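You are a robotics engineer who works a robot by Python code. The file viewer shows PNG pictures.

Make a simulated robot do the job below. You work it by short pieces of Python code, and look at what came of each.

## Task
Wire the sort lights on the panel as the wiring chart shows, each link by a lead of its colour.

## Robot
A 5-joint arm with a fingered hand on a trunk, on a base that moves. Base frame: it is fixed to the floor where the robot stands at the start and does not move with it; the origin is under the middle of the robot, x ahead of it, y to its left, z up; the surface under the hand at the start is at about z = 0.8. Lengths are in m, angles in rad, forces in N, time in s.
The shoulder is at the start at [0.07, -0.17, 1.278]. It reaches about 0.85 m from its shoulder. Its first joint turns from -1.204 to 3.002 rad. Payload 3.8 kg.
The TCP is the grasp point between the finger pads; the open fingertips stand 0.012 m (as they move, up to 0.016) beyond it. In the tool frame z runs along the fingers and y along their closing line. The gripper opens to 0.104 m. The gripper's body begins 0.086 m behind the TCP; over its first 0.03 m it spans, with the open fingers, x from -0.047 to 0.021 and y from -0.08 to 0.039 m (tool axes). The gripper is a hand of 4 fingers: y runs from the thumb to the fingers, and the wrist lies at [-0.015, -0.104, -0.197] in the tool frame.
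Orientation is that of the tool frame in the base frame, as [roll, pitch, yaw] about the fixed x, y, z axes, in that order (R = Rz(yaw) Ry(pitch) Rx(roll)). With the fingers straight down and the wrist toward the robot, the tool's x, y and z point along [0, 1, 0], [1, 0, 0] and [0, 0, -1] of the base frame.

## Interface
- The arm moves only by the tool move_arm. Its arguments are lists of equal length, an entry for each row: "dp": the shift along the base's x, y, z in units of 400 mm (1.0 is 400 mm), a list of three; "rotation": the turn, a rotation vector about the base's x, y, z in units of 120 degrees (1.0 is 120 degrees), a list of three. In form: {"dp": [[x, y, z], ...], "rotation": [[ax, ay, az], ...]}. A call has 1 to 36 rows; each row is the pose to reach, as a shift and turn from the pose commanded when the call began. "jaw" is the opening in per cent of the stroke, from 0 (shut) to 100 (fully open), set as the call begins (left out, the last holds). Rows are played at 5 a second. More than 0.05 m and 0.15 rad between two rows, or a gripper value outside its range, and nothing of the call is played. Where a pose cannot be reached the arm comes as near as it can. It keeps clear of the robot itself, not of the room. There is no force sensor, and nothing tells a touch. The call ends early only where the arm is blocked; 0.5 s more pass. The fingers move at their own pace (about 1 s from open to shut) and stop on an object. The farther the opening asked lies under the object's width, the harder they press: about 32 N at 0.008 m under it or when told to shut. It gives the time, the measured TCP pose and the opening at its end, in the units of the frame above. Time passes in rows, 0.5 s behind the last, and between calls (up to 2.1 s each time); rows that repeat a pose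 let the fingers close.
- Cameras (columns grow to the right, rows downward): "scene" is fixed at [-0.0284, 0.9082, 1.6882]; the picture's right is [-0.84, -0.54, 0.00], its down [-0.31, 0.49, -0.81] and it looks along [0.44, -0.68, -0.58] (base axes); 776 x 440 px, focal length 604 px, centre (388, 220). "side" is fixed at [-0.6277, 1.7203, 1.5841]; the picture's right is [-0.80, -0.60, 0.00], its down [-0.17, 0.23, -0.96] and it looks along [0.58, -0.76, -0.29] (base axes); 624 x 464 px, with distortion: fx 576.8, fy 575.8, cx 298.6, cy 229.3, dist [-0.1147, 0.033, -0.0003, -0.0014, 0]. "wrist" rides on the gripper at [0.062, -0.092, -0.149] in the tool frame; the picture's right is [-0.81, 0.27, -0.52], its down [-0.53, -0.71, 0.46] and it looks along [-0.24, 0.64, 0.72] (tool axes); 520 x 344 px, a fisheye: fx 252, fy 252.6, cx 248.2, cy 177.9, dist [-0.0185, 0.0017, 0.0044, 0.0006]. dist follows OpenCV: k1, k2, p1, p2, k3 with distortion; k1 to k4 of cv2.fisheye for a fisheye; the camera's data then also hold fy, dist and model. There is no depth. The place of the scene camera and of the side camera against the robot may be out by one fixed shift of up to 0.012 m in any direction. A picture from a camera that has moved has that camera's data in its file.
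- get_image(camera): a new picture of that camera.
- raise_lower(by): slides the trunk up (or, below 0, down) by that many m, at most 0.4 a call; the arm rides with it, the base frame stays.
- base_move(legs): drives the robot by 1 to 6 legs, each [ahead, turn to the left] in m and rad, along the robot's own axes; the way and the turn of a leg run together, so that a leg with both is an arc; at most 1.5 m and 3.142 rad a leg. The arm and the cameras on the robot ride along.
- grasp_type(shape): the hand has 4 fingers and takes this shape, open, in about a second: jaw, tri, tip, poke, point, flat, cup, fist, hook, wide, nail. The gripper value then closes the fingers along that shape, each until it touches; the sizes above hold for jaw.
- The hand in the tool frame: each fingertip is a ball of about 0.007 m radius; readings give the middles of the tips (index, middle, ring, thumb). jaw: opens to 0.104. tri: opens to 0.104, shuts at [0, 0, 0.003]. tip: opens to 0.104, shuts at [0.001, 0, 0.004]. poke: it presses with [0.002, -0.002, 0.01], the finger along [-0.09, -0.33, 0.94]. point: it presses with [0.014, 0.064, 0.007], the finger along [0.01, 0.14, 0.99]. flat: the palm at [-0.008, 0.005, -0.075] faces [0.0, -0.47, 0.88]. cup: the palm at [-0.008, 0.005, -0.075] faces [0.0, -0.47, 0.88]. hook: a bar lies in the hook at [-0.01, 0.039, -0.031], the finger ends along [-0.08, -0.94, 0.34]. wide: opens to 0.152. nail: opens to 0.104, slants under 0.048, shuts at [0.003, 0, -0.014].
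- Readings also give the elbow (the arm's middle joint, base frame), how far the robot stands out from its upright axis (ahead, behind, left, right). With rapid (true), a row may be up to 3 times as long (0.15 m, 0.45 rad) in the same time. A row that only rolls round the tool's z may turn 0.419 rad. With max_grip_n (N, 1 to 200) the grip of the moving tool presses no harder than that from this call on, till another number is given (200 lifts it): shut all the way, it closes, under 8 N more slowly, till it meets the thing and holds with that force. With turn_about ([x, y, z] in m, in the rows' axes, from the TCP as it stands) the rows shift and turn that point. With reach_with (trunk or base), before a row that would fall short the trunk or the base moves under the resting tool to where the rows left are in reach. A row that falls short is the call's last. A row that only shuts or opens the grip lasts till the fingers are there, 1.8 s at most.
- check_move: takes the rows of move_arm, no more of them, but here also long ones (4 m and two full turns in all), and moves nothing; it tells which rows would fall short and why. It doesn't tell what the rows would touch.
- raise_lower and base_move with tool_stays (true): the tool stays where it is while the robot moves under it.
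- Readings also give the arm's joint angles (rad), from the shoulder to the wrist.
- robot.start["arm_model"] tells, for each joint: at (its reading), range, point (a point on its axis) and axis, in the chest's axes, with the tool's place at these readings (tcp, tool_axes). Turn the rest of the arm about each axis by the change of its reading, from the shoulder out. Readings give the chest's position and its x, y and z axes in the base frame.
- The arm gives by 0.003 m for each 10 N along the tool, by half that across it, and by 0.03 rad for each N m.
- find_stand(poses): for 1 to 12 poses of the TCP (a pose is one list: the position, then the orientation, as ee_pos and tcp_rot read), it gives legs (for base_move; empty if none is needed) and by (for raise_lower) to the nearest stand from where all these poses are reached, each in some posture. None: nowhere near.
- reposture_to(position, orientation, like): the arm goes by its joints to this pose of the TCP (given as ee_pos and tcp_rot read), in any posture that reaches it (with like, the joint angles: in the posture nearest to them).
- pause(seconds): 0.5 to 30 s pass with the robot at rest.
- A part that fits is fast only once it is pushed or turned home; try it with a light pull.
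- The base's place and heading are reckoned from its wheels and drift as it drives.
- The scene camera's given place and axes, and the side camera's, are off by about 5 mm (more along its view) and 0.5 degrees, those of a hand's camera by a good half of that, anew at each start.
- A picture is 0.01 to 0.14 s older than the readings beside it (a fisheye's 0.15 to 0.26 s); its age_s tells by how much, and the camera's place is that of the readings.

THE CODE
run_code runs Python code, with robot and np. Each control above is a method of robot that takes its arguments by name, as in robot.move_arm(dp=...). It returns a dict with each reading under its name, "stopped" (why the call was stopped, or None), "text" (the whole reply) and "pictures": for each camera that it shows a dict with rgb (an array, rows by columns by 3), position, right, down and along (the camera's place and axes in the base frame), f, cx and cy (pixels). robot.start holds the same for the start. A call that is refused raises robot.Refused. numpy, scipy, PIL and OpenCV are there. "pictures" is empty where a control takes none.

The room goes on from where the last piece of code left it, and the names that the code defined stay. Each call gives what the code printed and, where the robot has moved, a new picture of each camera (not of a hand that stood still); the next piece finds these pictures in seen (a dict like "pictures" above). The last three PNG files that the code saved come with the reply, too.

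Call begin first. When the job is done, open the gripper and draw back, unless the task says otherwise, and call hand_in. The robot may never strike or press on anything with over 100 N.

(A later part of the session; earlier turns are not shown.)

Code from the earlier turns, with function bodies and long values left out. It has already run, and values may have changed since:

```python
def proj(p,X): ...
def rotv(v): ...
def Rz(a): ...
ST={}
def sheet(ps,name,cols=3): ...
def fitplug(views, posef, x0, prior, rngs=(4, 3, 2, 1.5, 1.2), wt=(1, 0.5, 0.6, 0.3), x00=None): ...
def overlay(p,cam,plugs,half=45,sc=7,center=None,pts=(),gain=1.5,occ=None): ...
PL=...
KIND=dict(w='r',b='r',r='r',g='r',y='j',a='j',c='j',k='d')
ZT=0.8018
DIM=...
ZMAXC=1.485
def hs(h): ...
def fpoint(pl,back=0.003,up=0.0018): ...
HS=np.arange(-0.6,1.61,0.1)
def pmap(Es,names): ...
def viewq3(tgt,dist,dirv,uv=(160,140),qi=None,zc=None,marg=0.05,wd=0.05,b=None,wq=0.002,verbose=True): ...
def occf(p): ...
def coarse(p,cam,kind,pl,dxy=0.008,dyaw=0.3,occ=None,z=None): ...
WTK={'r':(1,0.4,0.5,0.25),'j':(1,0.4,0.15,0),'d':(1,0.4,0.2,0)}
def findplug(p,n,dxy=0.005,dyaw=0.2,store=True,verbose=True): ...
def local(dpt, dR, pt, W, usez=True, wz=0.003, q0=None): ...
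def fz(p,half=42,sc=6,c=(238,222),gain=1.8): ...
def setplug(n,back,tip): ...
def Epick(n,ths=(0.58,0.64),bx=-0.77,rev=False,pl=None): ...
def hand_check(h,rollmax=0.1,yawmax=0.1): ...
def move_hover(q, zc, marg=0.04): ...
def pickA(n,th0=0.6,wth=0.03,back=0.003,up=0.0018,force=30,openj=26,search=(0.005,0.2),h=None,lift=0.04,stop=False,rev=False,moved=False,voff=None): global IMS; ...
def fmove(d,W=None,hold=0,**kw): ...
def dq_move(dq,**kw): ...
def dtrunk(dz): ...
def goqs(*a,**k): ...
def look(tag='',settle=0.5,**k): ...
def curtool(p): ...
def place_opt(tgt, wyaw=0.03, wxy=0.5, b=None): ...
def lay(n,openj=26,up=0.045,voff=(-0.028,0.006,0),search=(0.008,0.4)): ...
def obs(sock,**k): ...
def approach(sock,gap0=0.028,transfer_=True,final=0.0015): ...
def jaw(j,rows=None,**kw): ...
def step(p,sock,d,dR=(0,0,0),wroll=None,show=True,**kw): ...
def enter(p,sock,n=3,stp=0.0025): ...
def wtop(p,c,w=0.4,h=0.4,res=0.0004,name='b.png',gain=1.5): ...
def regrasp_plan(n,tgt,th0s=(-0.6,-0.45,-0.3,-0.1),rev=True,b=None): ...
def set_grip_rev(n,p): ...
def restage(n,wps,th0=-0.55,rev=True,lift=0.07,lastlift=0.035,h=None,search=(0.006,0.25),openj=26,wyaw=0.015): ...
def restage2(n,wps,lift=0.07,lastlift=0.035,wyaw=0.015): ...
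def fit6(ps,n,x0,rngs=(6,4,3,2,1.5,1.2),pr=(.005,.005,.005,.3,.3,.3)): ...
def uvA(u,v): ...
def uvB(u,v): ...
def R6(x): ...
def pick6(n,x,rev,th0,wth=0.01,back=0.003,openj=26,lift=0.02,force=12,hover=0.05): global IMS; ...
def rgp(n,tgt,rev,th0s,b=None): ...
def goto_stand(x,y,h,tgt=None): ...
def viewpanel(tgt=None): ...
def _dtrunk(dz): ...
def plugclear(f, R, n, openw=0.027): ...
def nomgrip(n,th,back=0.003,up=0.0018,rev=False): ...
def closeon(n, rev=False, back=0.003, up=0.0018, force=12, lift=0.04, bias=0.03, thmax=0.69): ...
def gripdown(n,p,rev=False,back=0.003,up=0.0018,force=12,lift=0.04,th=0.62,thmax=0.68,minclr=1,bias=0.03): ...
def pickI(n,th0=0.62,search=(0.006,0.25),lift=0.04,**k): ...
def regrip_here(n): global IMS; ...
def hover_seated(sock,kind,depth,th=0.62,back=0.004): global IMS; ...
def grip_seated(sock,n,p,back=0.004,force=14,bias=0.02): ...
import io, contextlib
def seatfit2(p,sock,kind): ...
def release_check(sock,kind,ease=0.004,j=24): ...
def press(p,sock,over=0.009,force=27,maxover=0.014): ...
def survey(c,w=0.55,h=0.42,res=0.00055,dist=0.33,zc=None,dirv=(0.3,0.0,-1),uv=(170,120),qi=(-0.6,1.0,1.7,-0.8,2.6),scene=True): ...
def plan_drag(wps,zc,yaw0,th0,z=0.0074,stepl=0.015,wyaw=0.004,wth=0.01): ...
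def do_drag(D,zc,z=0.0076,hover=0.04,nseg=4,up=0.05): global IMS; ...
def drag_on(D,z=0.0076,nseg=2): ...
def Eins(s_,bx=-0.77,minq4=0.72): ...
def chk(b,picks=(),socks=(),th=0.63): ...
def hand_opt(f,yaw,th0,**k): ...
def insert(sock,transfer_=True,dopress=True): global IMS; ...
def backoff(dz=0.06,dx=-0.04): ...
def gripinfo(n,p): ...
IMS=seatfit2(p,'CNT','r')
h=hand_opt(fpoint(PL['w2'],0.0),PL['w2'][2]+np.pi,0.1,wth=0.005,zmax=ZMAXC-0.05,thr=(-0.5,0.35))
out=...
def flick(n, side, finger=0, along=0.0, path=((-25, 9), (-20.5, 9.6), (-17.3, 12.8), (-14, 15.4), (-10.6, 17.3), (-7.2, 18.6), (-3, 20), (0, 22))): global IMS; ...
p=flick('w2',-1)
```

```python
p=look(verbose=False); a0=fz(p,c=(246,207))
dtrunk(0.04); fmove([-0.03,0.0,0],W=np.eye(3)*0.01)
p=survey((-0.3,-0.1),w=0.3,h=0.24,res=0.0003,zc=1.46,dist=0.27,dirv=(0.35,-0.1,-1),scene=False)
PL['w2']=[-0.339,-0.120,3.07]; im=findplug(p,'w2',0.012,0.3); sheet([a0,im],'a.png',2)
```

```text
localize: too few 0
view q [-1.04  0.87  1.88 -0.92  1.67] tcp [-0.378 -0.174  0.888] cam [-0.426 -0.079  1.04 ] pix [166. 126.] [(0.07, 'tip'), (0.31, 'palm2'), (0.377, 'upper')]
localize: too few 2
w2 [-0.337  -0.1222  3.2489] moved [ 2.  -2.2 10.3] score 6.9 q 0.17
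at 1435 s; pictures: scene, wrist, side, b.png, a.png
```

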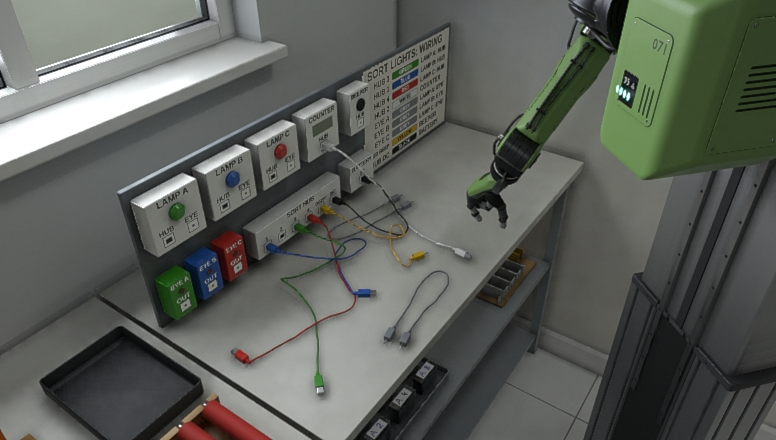

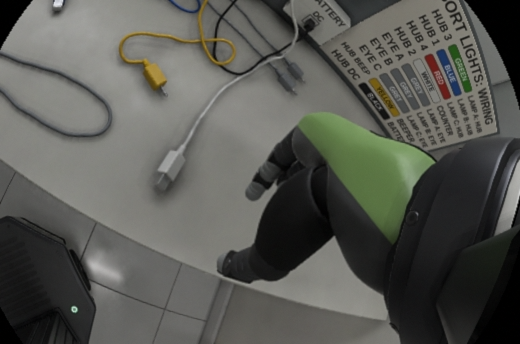

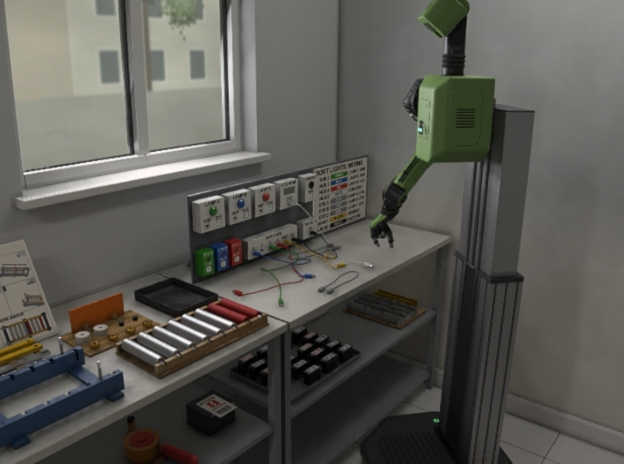

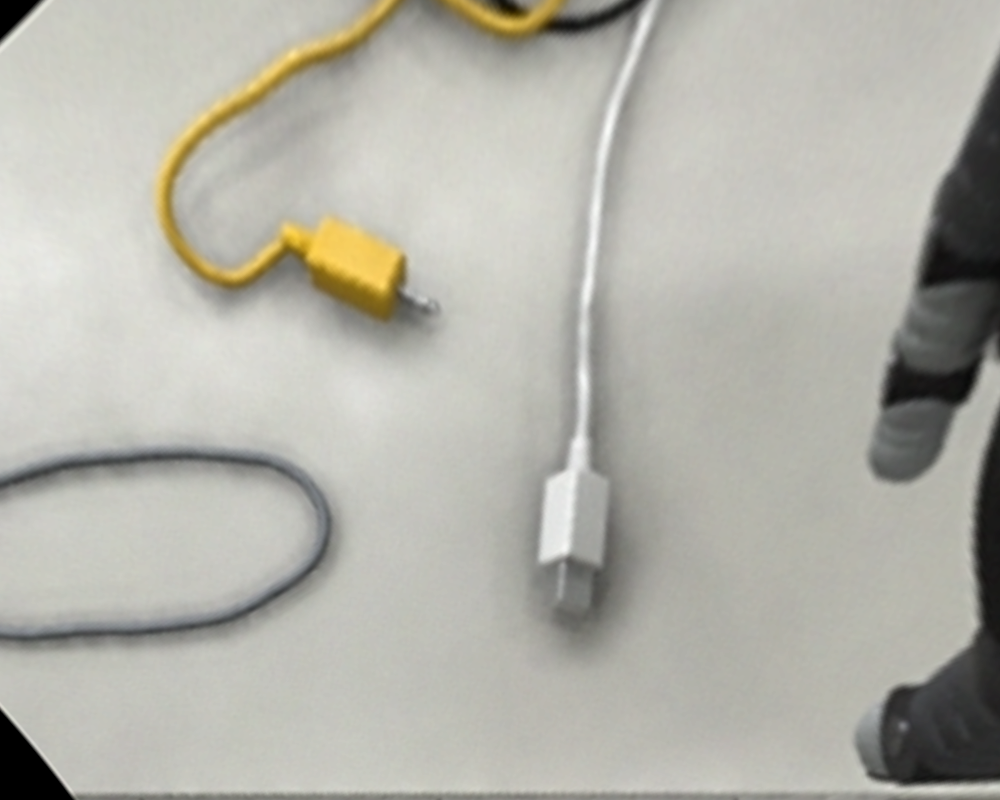

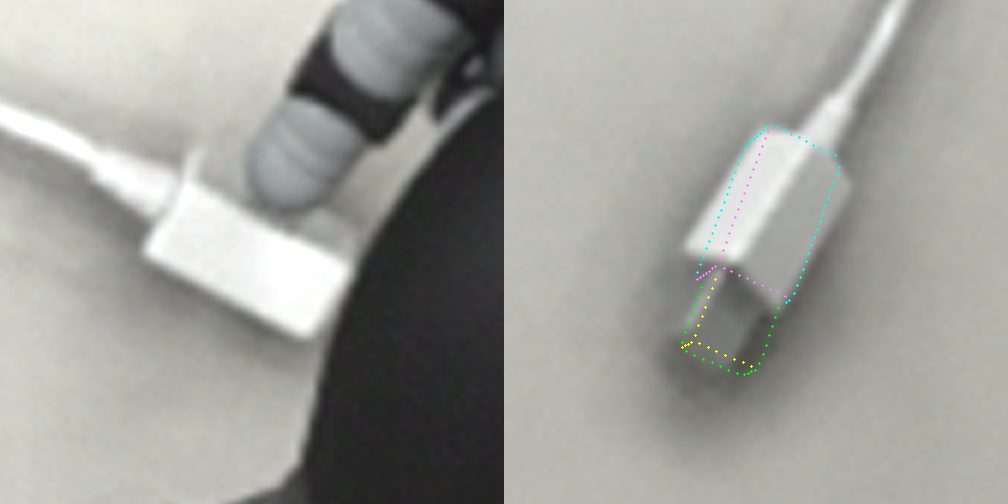

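```python
best=None
for r0 in (0.45,-0.45,0.7,-0.7):
    x6,im=fit6([p],'w2',np.r_[-0.338,-0.1225,ZT+0.009,r0,0,3.09],pr=(.004,.004,.001,.3,.03,.2)); best=(best or [])+im
sheet(best,'b.png',2)
h=hand_opt(fpoint([-0.339,-0.1337,3.08],0.0),3.08+np.pi,0.1,wth=0.005,zmax=ZMAXC-0.05,thr=(-0.5,0.35)); move_hover(h['q'],h['zc']+0.045)
PL['w2']=[-0.3389,-0.1337,np.radians(176.5)]
p=flick('w2',-1,path=((-16,19),(-8,19.3),(-3,19.6),(1,19.8),(5,20),(8,20.2),(10,23)))
```

```text
w2 c [-0.3378 -0.1215  0.8114] h 9.6 rpy [ 54.9  -0.  175. ] q 0.47
w2 c [-0.3378 -0.1216  0.8113] h 9.5 rpy [-35.8   0.1 175.1] q 0.49
w2 c [-0.3378 -0.1215  0.8114] h 9.6 rpy [ 55.5   0.  175. ] q 0.48
w2 c [-0.3377 -0.1216  0.8113] h 9.5 rpy [-36.    0.1 175.1] q 0.49
localize: too few 0
localize: too few 0
localize: too few 0
start err [ 0.4 -0.4 -0.1] False low tip 18.9
localize: too few 0
localize: too few 0
localize: too few 0
localize: too few 0
localize: too few 0
localize: too few 0
at 1449 s; pictures: scene, wrist, side, b.png, a.png
```

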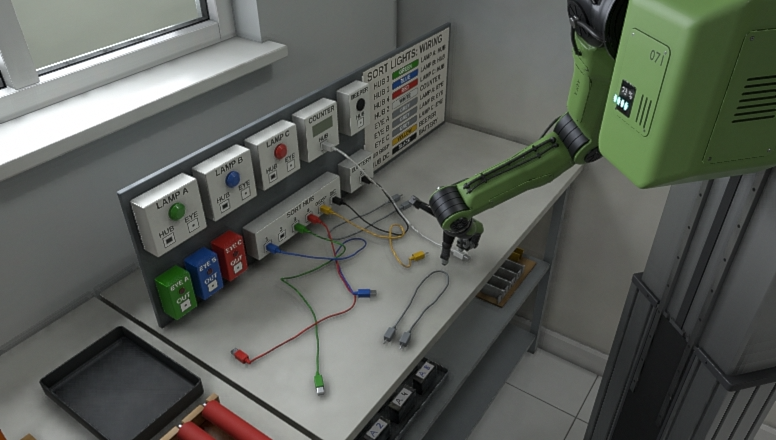

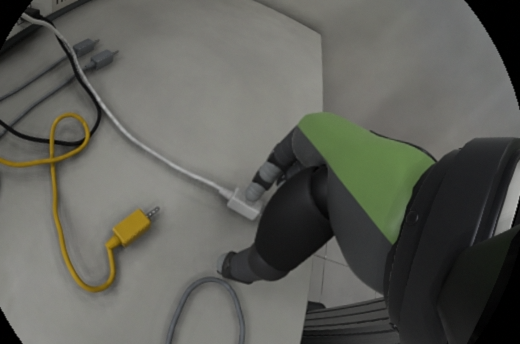

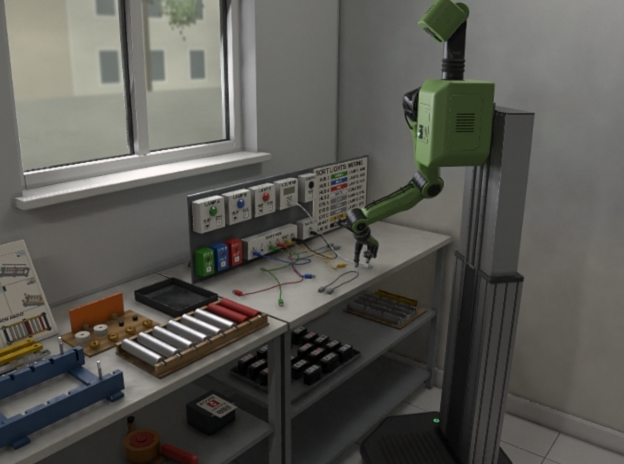

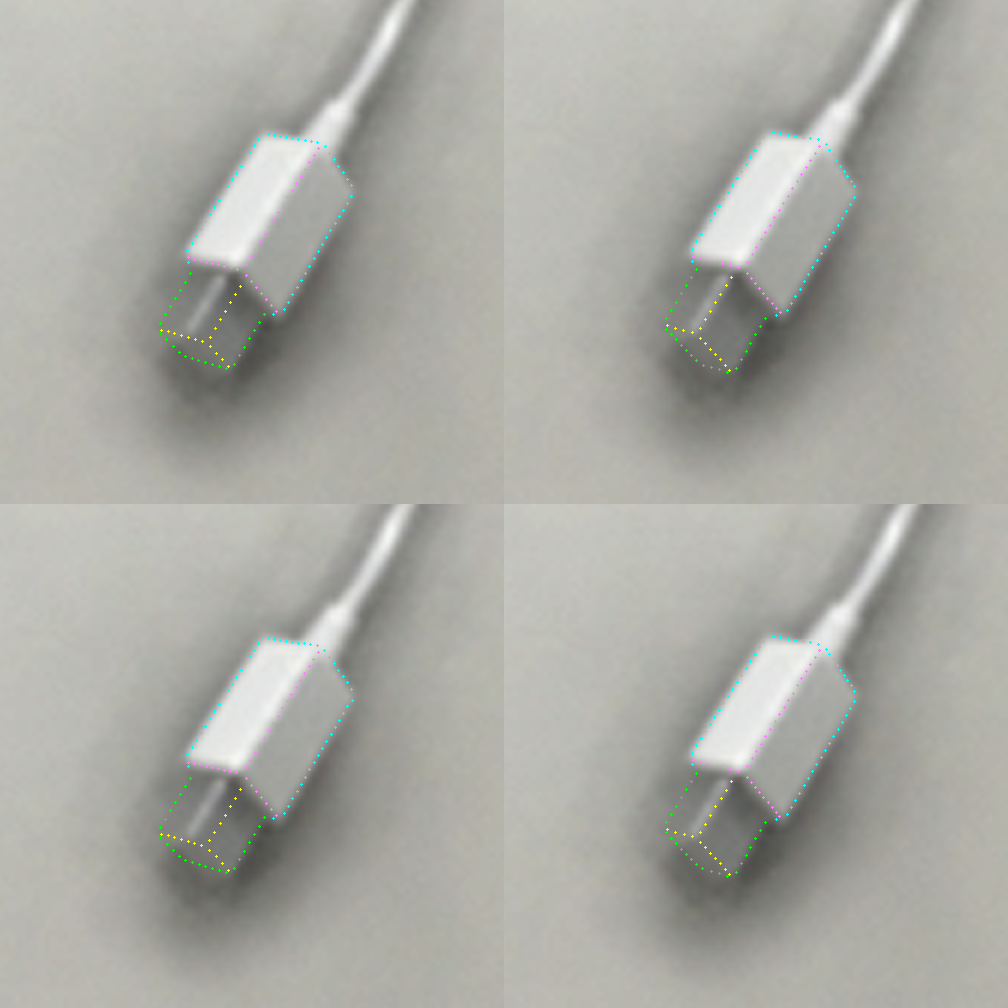

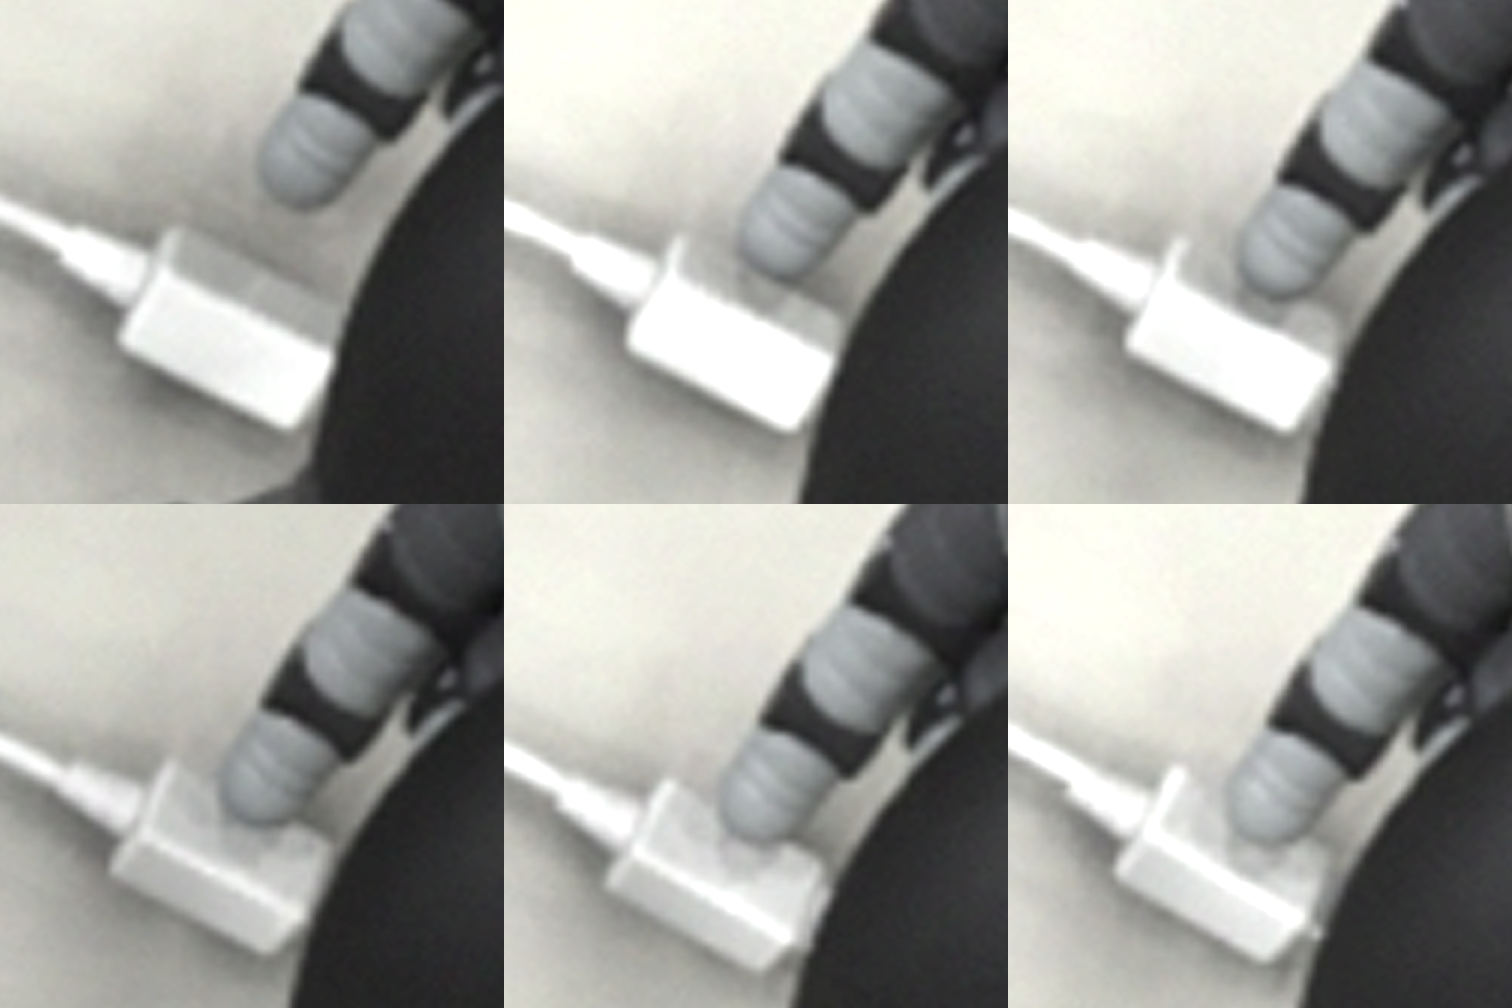

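```python
dtrunk(0.04)
q=viewq3([-0.338,-0.118,ZT],0.2,[0.35,-0.1,-1],uv=(170,150),qi=[-1.04,0.87,1.88,-0.92,1.67],zc=1.44,marg=0.04); move_hover(q,1.44); p=look()
x6,im=fit6([p],'w2',np.r_[-0.338,-0.118,ZT+0.008,-0.4,0,3.05],pr=(.004,.004,.001,.3,.03,.2)); sheet(im,'a.png',1)
PL['w2']=[x6[0],x6[1],x6[5]]
HS0=HS.copy(); print(HS[0],HS[-1])
Es=[Epick('w2'),Epick('w2',ths=(0.45,0.5)),Eins('H2')]; pmap(Es,['w2','w2 th.5','H2'])
```

```text
view q [-0.78  0.8   1.75 -0.89  0.34] tcp [-0.295 -0.159  0.863] cam [-0.421 -0.096  0.984] pix [163. 147.] [(0.04, 'tip'), (0.253, 'palm2'), (0.41, 'upper')]
loc n=9 med=0.04 max=0.08 dcam [ 0.1  0.6 -0.1] seg [-0.7684 -0.0351  0.0266]
w2 c [-0.3362 -0.1155  0.8103] h 8.5 rpy [-25.9  -0.2 173.1] q 0.46
-0.6 1.5999999999999992
      w2                                | w2 th.5                           | H2                               
  0.2 ................................. | ................................. | ........................544......
  0.3 ................................. | ................................. | ......................54211......
  0.4 ................................. | ................................. | ....................6410024......
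  0.5 ................................. | ................................. | ...................4200025.......
  0.6 ................................. | ................................. | .................63000025........
  0.7 ................................. | ................................. | ................40000025.........
  0.8 ................................. | ................................. | ...............20000135..........
  0.9 ...........56.................... | .........66...................... | .............510000246...........
  1.0 .......655....................... | .......545.6..................... | ............40000035.............
  1.1 ......54566...................... | .....6244656..................... | ..........620000236..............
  1.2 ....4144656...................... | ...541223456.6................... | .........51001245................
  1.3 .653102355656.................... | ..330123445665................... | ........300124...................
  1.4 6300113445446.................... | .4000022345565................... | ......610234.....................
  1.5 100000223334..................... | 0000001232444.................... | .....60156.......................
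  1.6 000000223333..................... | 000000112123..................... | .....15..........................
at 1458 s; pictures: scene, wrist, side, a.png
```

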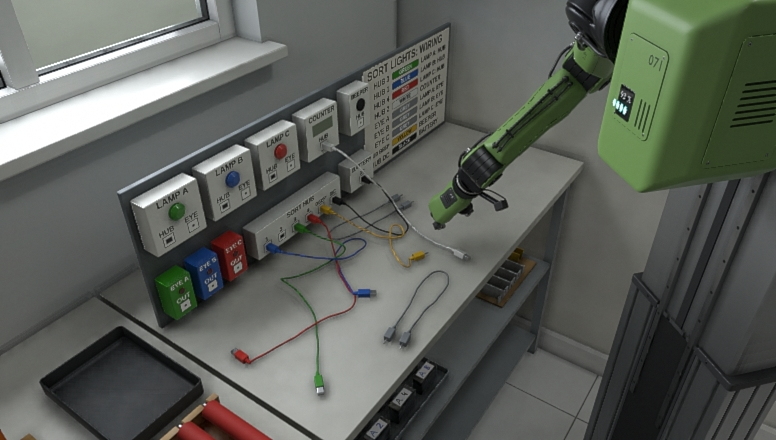

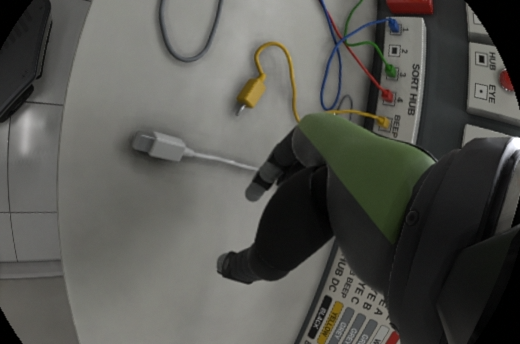

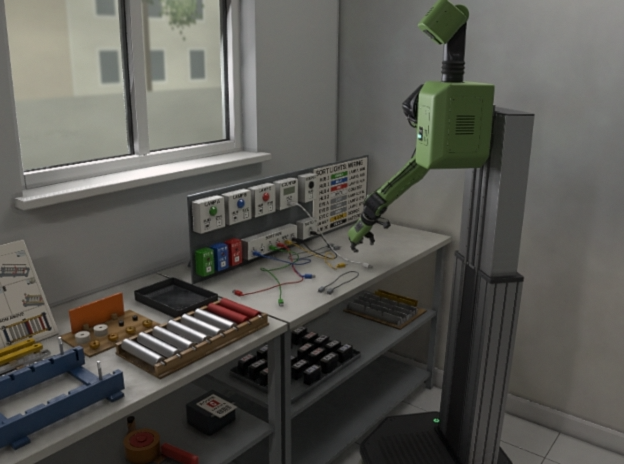

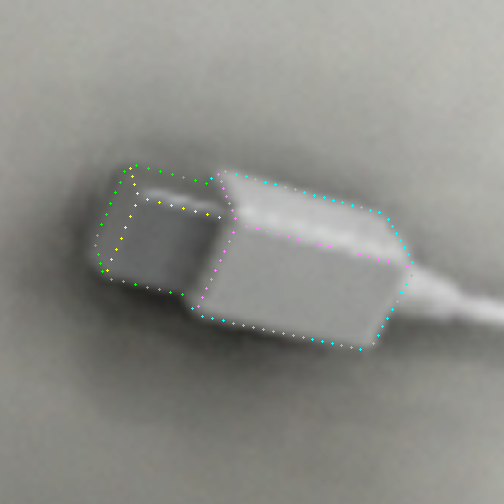

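```python
h=hand_opt(fpoint([-0.345,-0.115,3.02],0.0),3.02+np.pi,0.1,wth=0.005,zmax=ZMAXC-0.05,thr=(-0.5,0.35)); print(hs(h)); move_hover(h['q'],h['zc']+0.045)
def push_path(P,finger=0,hover=0.012,show=3):
    global IMS
    IMS=[]; pt=np.array(ST['r']['fingertips'][finger]); W=np.diag([0.02,0.02,0.02]); P=[np.array(a,float) for a in P]
    with contextlib.redirect_stdout(io.StringIO()):
        p=look(); d=P[0]-(p['tp']+p['tR']@pt)
        dq_move(local(np.r_[d[:2],0],np.zeros(3),pt,W,False)[0]); dtrunk(d[2]+hover); p=look(); d=P[0]-(p['tp']+p['tR']@pt)
        dq_move(local(np.r_[d[:2],0],np.zeros(3),pt,W,False)[0]); dtrunk(d[2]); p=look(); IMS.append(fz(p,c=(246,212)))
        for i in range(1,len(P)):
            dq_move(local(P[i]-P[i-1],np.zeros(3),pt,W,False)[0],hold=1); p=look(); IMS.append(fz(p,c=(246,212)))
    sheet(IMS[-6:],'a.png',3); return p
z=ZT+0.0105
p=push_path([(-0.351,-0.136,z),(-0.351,-0.122,z),(-0.350,-0.114,z+0.001),(-0.348,-0.106,z+0.001),(-0.345,-0.098,z+0.001)])
```

```text
q [-0.46  0.47  1.59 -1.62  2.71] zc 1.435 err [-0.  0. -0.] dyaw 0.00 th 0.17 roll -0.00
at 1475 s; pictures: scene, wrist, side, a.png
```

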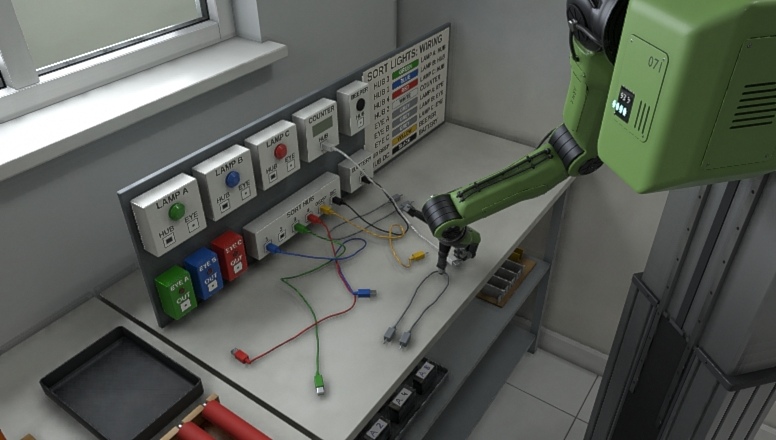

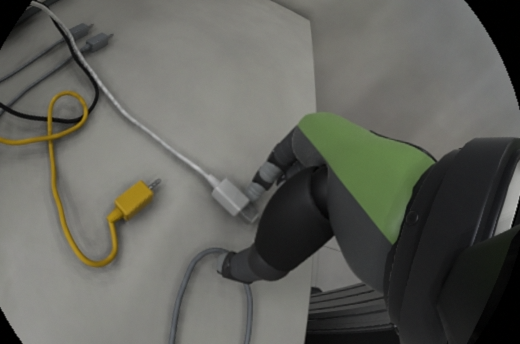

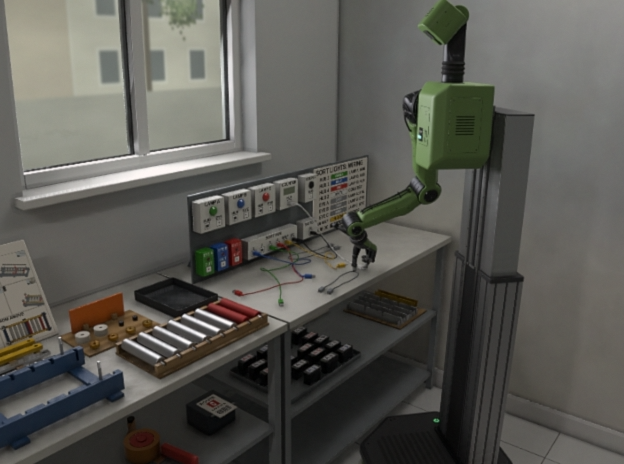

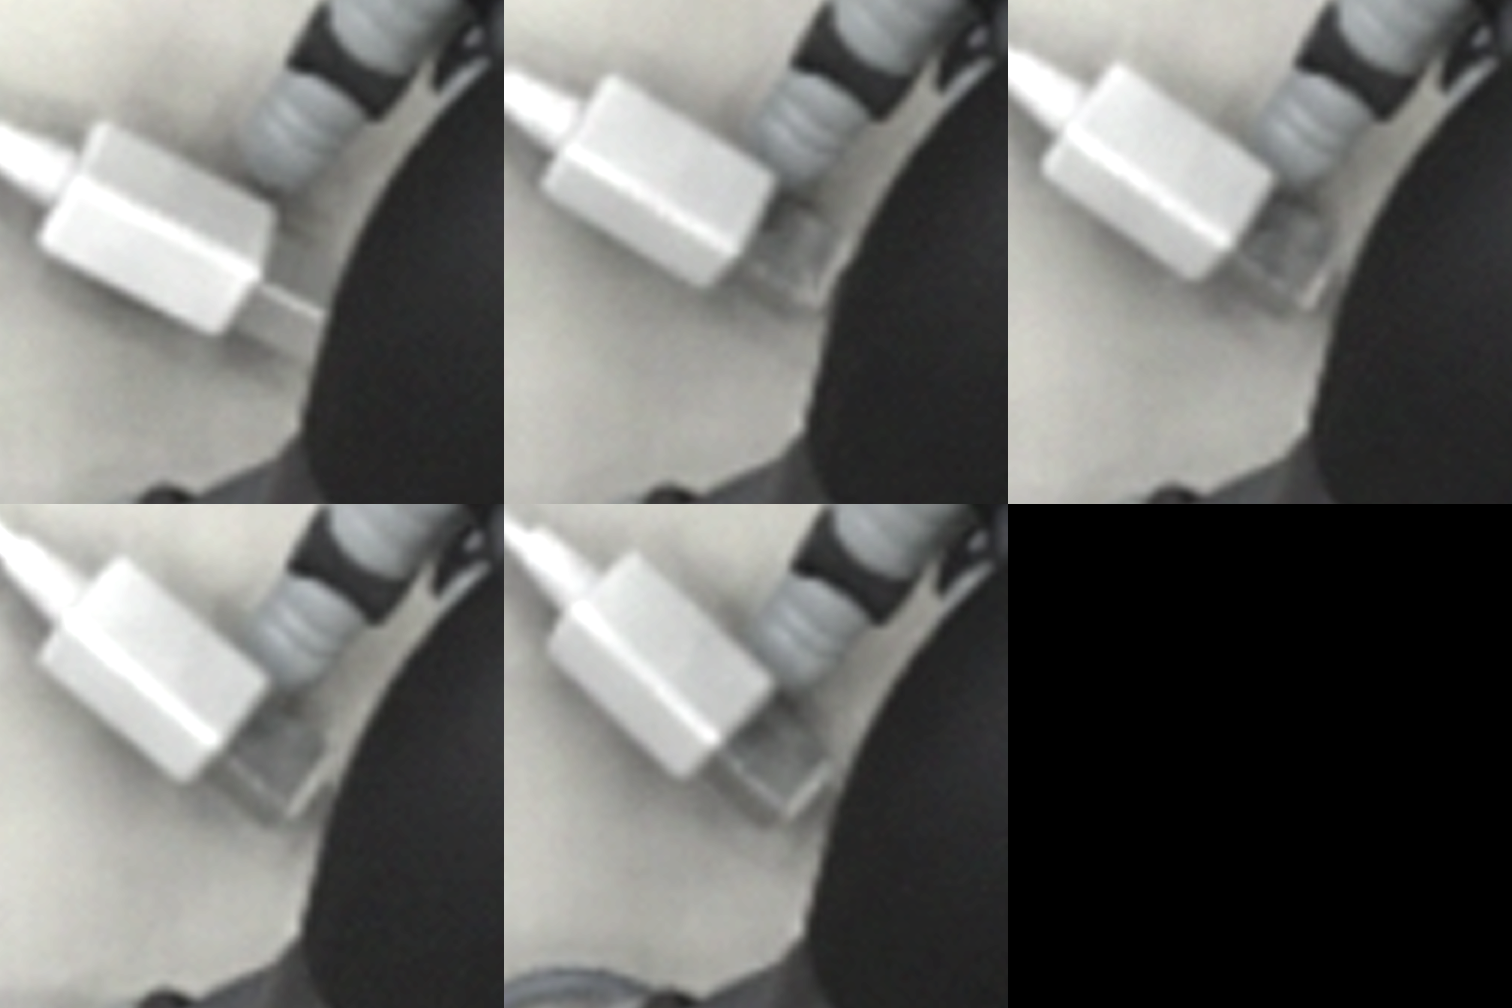

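```python
fmove([-0.002,-0.005,0]); dtrunk(0.045)
q=viewq3([-0.335,-0.09,ZT],0.2,[0.35,-0.1,-1],uv=(170,150),qi=[-0.78,0.8,1.75,-0.89,0.34],zc=1.44,marg=0.04); move_hover(q,1.44); p=look()
PL['w2']=[-0.335,-0.089,2.72]; findplug(p,'w2',0.012,0.3)
x6,im=fit6([p],'w2',np.r_[PL['w2'][:2],ZT+0.0068,0,0,PL['w2'][2]],pr=(.004,.004,.001,.3,.03,.2)); sheet(im,'a.png',1)
PL['w2']=[x6[0],x6[1],x6[5]]; findplug(p,'y2',0.006,0.2)
Es=[Epick('w2'),Epick('w2',ths=(0.5,0.54)),Eins('H2')]; pmap(Es,['w2','w2 th.52','H2'])
```

```text
view q [-0.66  0.72  1.77 -0.98  0.03] tcp [-0.286 -0.12   0.864] cam [-0.417 -0.067  0.984] pix [164. 146.] [(0.04, 'tip'), (0.249, 'ring'), (0.431, 'upper')]
loc n=10 med=0.06 max=0.16 dcam [-0.8  0.5 -0.1] seg [-0.7685 -0.035   0.0267]
w2 [-0.3345 -0.1012  2.767 ] moved [  0.5 -12.2   2.7] score 8.8 q 0.46
w2 c [-0.3346 -0.1014  0.8084] h 6.6 rpy [  2.5   0.4 158.8] q 0.47
y2 [-0.2608 -0.056  -2.0312] moved [ 0.4 -0.5 -1.3] score 10.1 q 0.54
      w2                                | w2 th.52                          | H2                               
  0.2 ................................. | ................................. | ........................544......
  0.3 ................................. | ................................. | ......................54211......
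  0.4 ................................. | ................................. | ....................6410024......
  0.5 ................................. | ................................. | ...................4200025.......
  0.6 ................................. | ................................. | .................63000025........
  0.7 ................66............... | ............65546.5.............. | ................40000025.........
  0.8 ...........3.46456............... | .........6434545.6............... | ...............20000135..........
  0.9 .......5552556656................ | .......6412244456................ | .............510000246...........
  1.0 .....63212334445................. | .....532113454446................ | ............40000035.............
  1.1 ...6400012234444................. | ....320012333434................. | ..........620000236..............
  1.2 ..5200012123333.................. | ..4400001123333.................. | .........51001245................
  1.3 .2000000112323................... | .40000001112232.................. | ........300124...................
  1.4 2000000001221.................... | 31000000001112................... | ......610234.....................
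  1.5 000000000010..................... | 0000000000001.................... | .....60156.......................
  1.6 000000000002..................... | 000000000012..................... | .....15..........................
at 1486 s; pictures: scene, wrist, side, a.png
```

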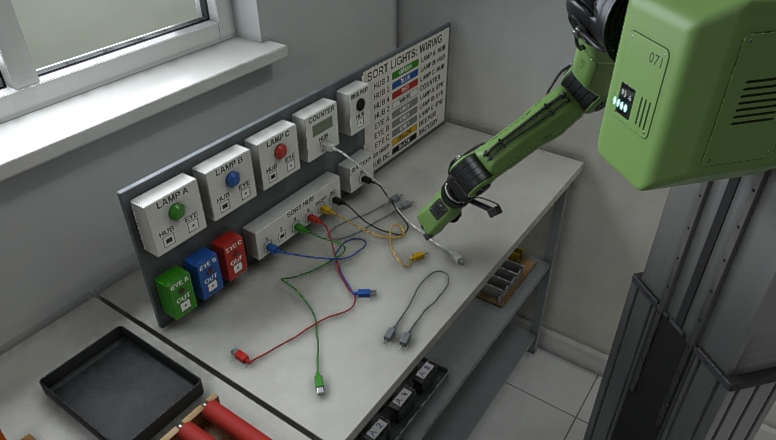

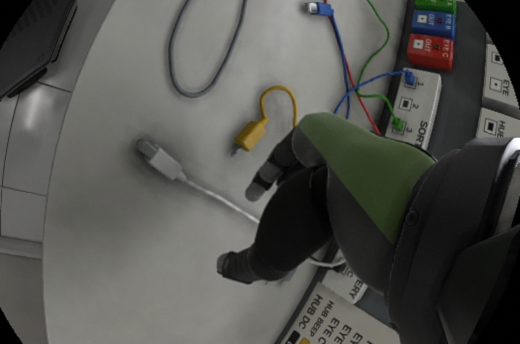

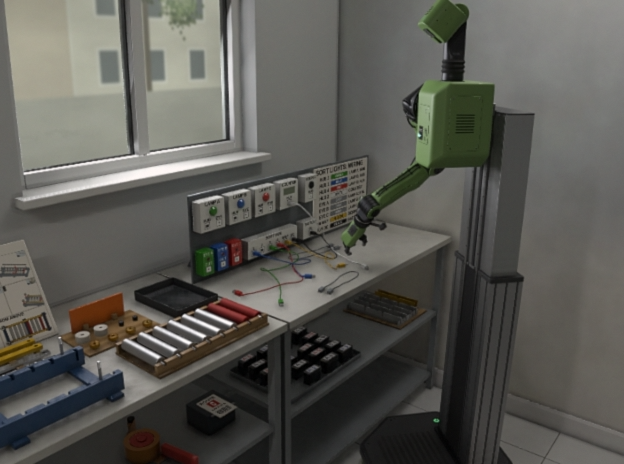

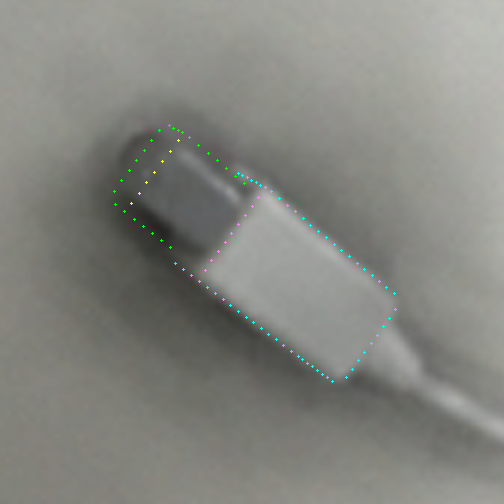

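```python
for (h_,y1,d) in [(1.2,0.06,0.2),(1.25,0.03,0.15),(1.3,-0.01,0.1),(1.15,0.08,0.25)]:
    b1=np.array([-0.768,y1,h_]); b0=b1-[d*np.cos(h_),d*np.sin(h_),0]
    chk(tuple(b0),['w2']); chk(tuple(b1),[],['H2'])
```

```text
stand [-0.84 -0.13  1.2 ]
   w2 q [-1.01  1.26  1.27  0.84  1.6 ] zc 1.284 err [-0. -0.  0.] dyaw -0.00 th 0.63 roll -0.00 [(10, 'table'), (11, 'y2:ring2')] [(0.032, 'palm2'), (0.185, 'fore'), (0.372, 'upper')]
stand [-0.77  0.06  1.2 ]
   H2 q [ 0.01  0.8   1.25 -1.65  2.81] zc 1.331 err [-0. -0.  0.] dyaw 0.00 th 0.63 roll 0.00
   H2 q [ 0.18  0.79  0.98 -1.53  2.66] zc 1.341 err [-0. -0.  0.] dyaw 0.00 th 0.55 roll 0.00
stand [-0.82 -0.11  1.25]
   w2 q [-1.05  1.15  1.26  0.84  1.52] zc 1.307 err [-0. -0.  0.] dyaw -0.00 th 0.63 roll -0.00 [(10, 'table'), (11, 'y2:ring2')] [(0.032, 'palm2'), (0.185, 'fore'), (0.383, 'upper')]
stand [-0.77  0.03  1.25]
   H2 q [ 0.04  0.79  1.19 -1.66  2.83] zc 1.334 err [-0. -0.  0.] dyaw 0.00 th 0.63 roll 0.00
   H2 q [ 0.21  0.79  0.92 -1.53  2.67] zc 1.341 err [-0. -0.  0.] dyaw 0.00 th 0.55 roll 0.00
stand [-0.79 -0.11  1.3 ]
   w2 q [-1.06  1.06  1.25  0.84  1.47] zc 1.324 err [-0. -0.  0.] dyaw -0.00 th 0.63 roll -0.00 [(10, 'table'), (11, 'y2:ring2')] [(0.032, 'palm2'), (0.185, 'fore'), (0.39, 'upper')]
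stand [-0.77 -0.01  1.3 ]
   H2 q [ 0.09  0.79  1.16 -1.7   2.83] zc 1.322 err [-0. -0.  0.] dyaw 0.00 th 0.63 roll 0.00
   H2 q [ 0.25  0.81  0.9  -1.57  2.67] zc 1.325 err [-0. -0.  0.] dyaw 0.00 th 0.55 roll 0.00
stand [-0.87 -0.15  1.15]
   w2 q [-0.97  1.39  1.28  0.85  1.7 ] zc 1.251 err [-0. -0.  0.] dyaw -0.00 th 0.63 roll -0.00 [(10, 'table'), (11, 'y2:ring2')] [(0.032, 'palm2'), (0.185, 'fore'), (0.359, 'upper')]
stand [-0.77  0.08  1.15]
   H2 q [-0.    0.81  1.32 -1.69  2.78] zc 1.316 err [-0. -0.  0.] dyaw 0.00 th 0.63 roll 0.00
   H2 q [ 0.16  0.8   1.06 -1.57  2.63] zc 1.326 err [-0. -0.  0.] dyaw 0.00 th 0.55 roll 0.00
at 1486 s; pictures: none, as the robot has not moved
```

```python
p=goto_stand(-0.83,-0.12,1.22)
p=pickA('w2',th0=0.63,force=12,stop=True,search=(0.006,0.15),openj=27)
x6,im=fit6([p],'w2',np.r_[PL['w2'][:2],ZT+0.007,-0.15,0,PL['w2'][2]],pr=(.003,.003,.0007,.3,.02,.1)); sheet(IMS+im,'b.png',2)
```

```text
base [-0.8304 -0.1164  1.2378] t 1495.0
view q [-0.81  1.4   1.74 -1.01 -0.38] tcp [-0.097 -0.049  1.043] cam [-0.26  -0.111  1.106] pix [172. 112.] [(0.201, 'palm2'), (0.085, 'tip'), (0.445, 'upper')]
loc n=15 med=0.12 max=0.27 dcam [-0.9 -0.1 -1.1] seg [-0.7694 -0.0365  0.0295]
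base [-0.831  -0.1191  1.2406]
pick w2 q [-1.02  1.17  1.24  0.84  1.57] zc 1.302 err [-0. -0.  0.] dyaw -0.00 th 0.63 roll -0.00
loc n=11 med=0.09 max=0.24 dcam [ 0.9  1.8 -0.8] seg [-0.7689 -0.0355  0.0291]
w2 [-0.3352 -0.1003  2.7608] moved [-0.6  1.1 -0.7] score 8.9 q 0.47
w2 c [-0.334  -0.0974  0.8089] h 7.1 rpy [-18.9  -0.1 156.6] q 0.25
at 1512 s; pictures: scene, wrist, side, a.png, b.png
```

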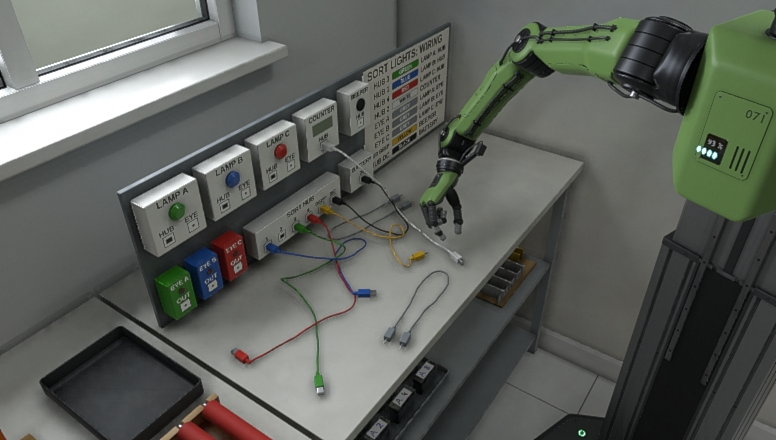

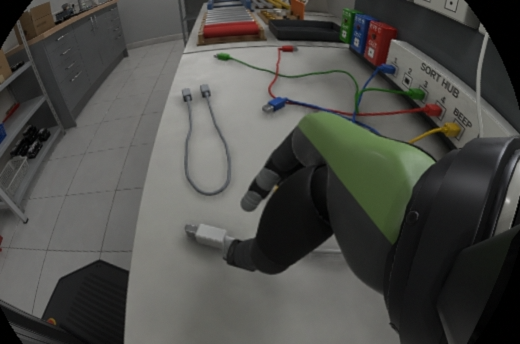

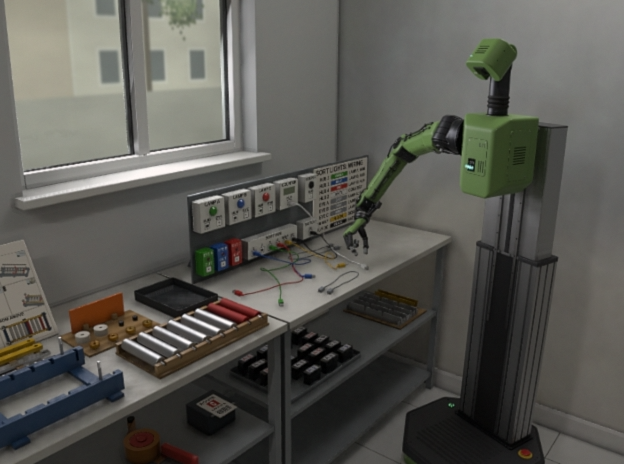

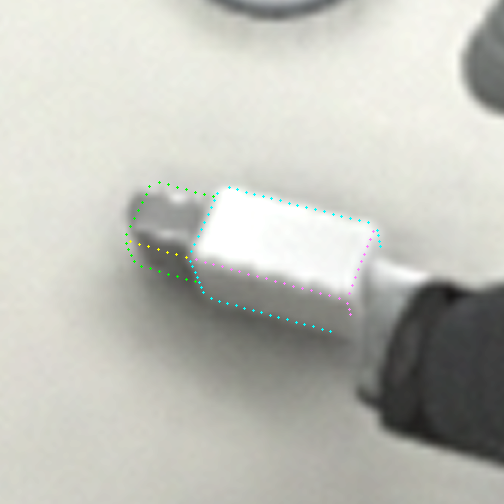

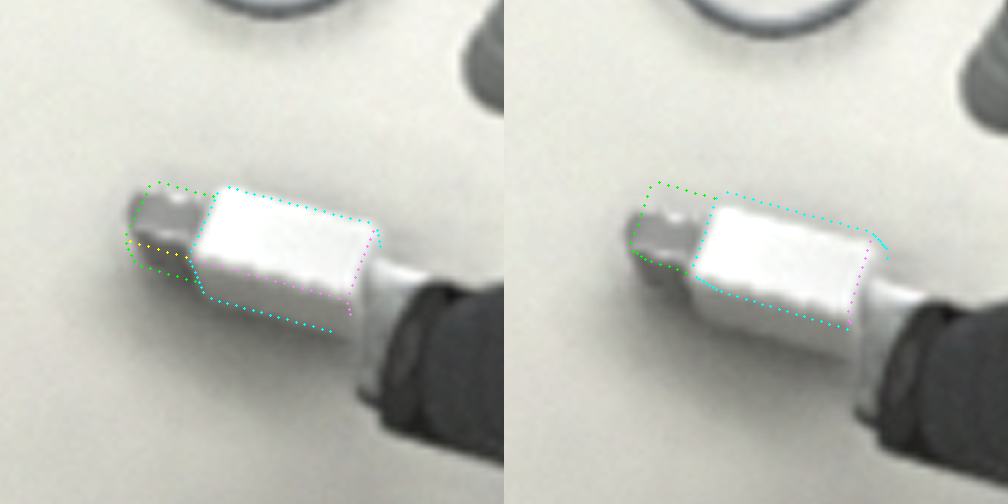

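```python
x6,im=fit6([p],'w2',np.r_[PL['w2'][:2],ZT+0.007,np.pi/2,0,PL['w2'][2]],pr=(.003,.003,.0005,.1,.02,.1),rngs=(2,1.5,1.2)); sheet(im,'b.png',1)
PL['w2']=[x6[0],x6[1],x6[5]]
jaw(48)
p=flick('w2',+1,finger=0,path=((-25,9.3),(-20.5,9.8),(-17.3,12.8),(-14,15.4),(-10.6,17.3),(-7.2,18.6),(-3,19.4),(2,19.8),(6,20.2),(8,23)))
```

```text
w2 c [-0.3351 -0.1008  0.8089] h 7.1 rpy [ 93.5  -0.2 158.6] q 0.49
start err [ 0.8 -0.3  0.3] True low tip 9.6
at 1523 s; pictures: scene, wrist, side, b.png, a.png
```

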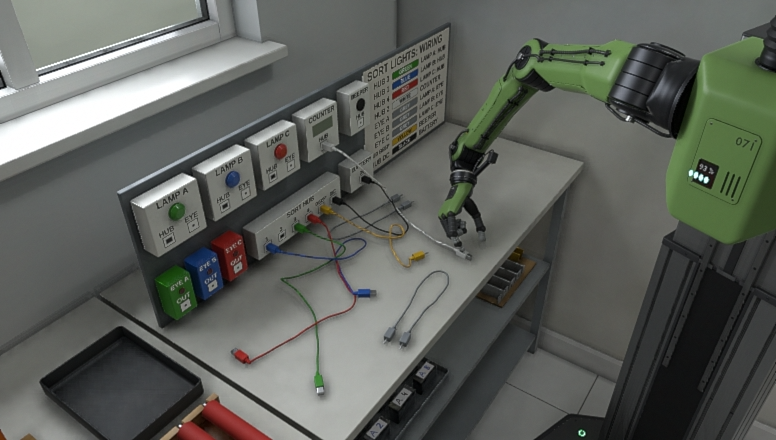

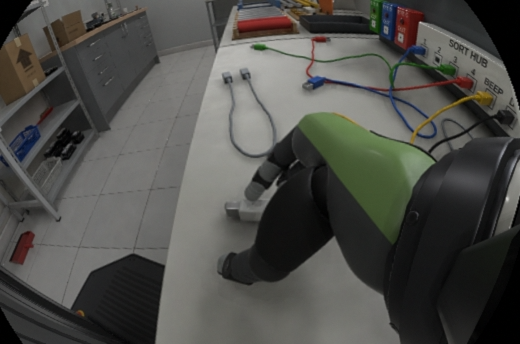

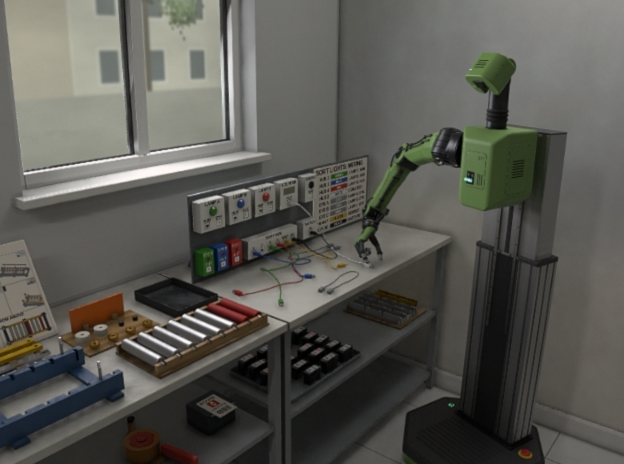

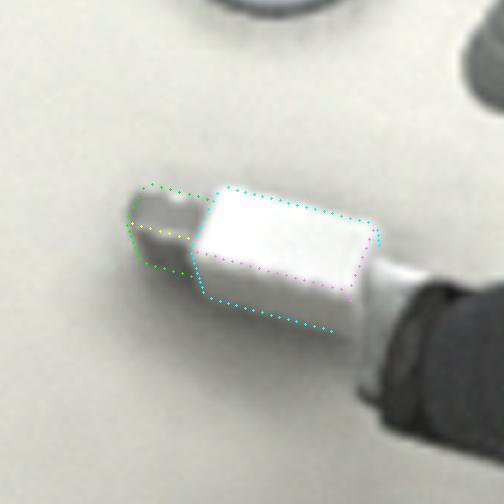

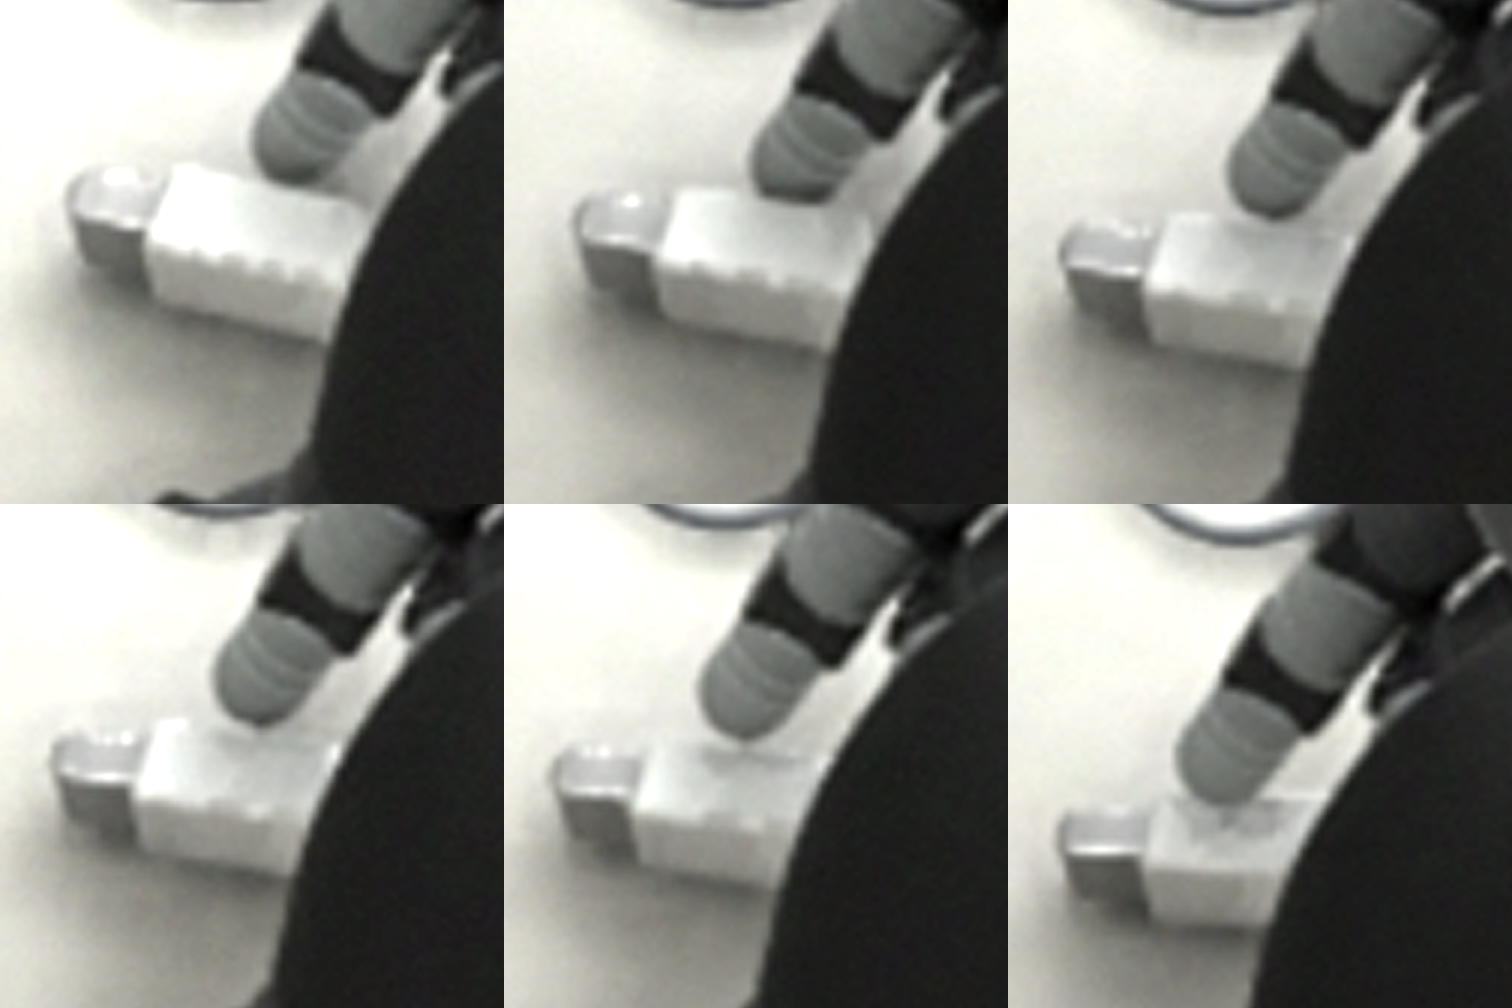

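```python
dtrunk(0.03); fmove(Rz(2.9)@np.array([-0.028,-0.012,0])); p=look()
def fitroll(p,n,x0,rolls=(0,0.4,-0.4,0.8,-0.8,1.2,-1.2,np.pi/2),dxy=0.008):
    kind=KIND[n[0]]; cam=p['P']; occ=occf(p); res=[]
    sc_,pl=coarse(p,cam,kind,x0,dxy,0.2,occ)
    for r0 in rolls:
        hz=lambda r:0.007*abs(np.sin(r))+0.0065*abs(np.cos(r))
        posef=lambda x,iv:[(kind,DIM[kind],Rz(x[2])@rotv([x[3],0,0]),np.array([x[0],x[1],ZT+hz(x[3])]))]
        x,sd,q=fitplug([(p,cam,occ)],posef,np.r_[pl,r0],[.003,.003,.1,0.25],rngs=(4,3,2,1.5,1.2),wt=WTK[kind]); res.append((q,x,posef(x,0)))
    res.sort(key=lambda a:-a[0])
    for q,x,_ in res[:4]: print('  ',x[:2].round(4),'yaw %.2f roll %.0f q %.2f'%(x[2],np.degrees(x[3]),q))
    return [a[1] for a in res],[overlay(p,cam,a[2],half=36,sc=7,occ=occ,gain=1.2) for a in res[:3]]
xs,ims=fitroll(p,'w2',[-0.341,-0.118,2.95],dxy=0.012); sheet(ims,'a.png',3)
```

```text
loc n=9 med=0.09 max=0.28 dcam [-0.9 -0.3  0. ] seg [-0.7685 -0.034   0.0286]
   [-0.3396 -0.121 ] yaw 3.01 roll 92 q 0.48
   [-0.3396 -0.1206] yaw 3.00 roll 2 q 0.46
   [-0.3397 -0.1205] yaw 3.00 roll 0 q 0.44
   [-0.339  -0.1219] yaw 3.02 roll 29 q 0.41
at 1525 s; pictures: scene, wrist, side, a.png
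```

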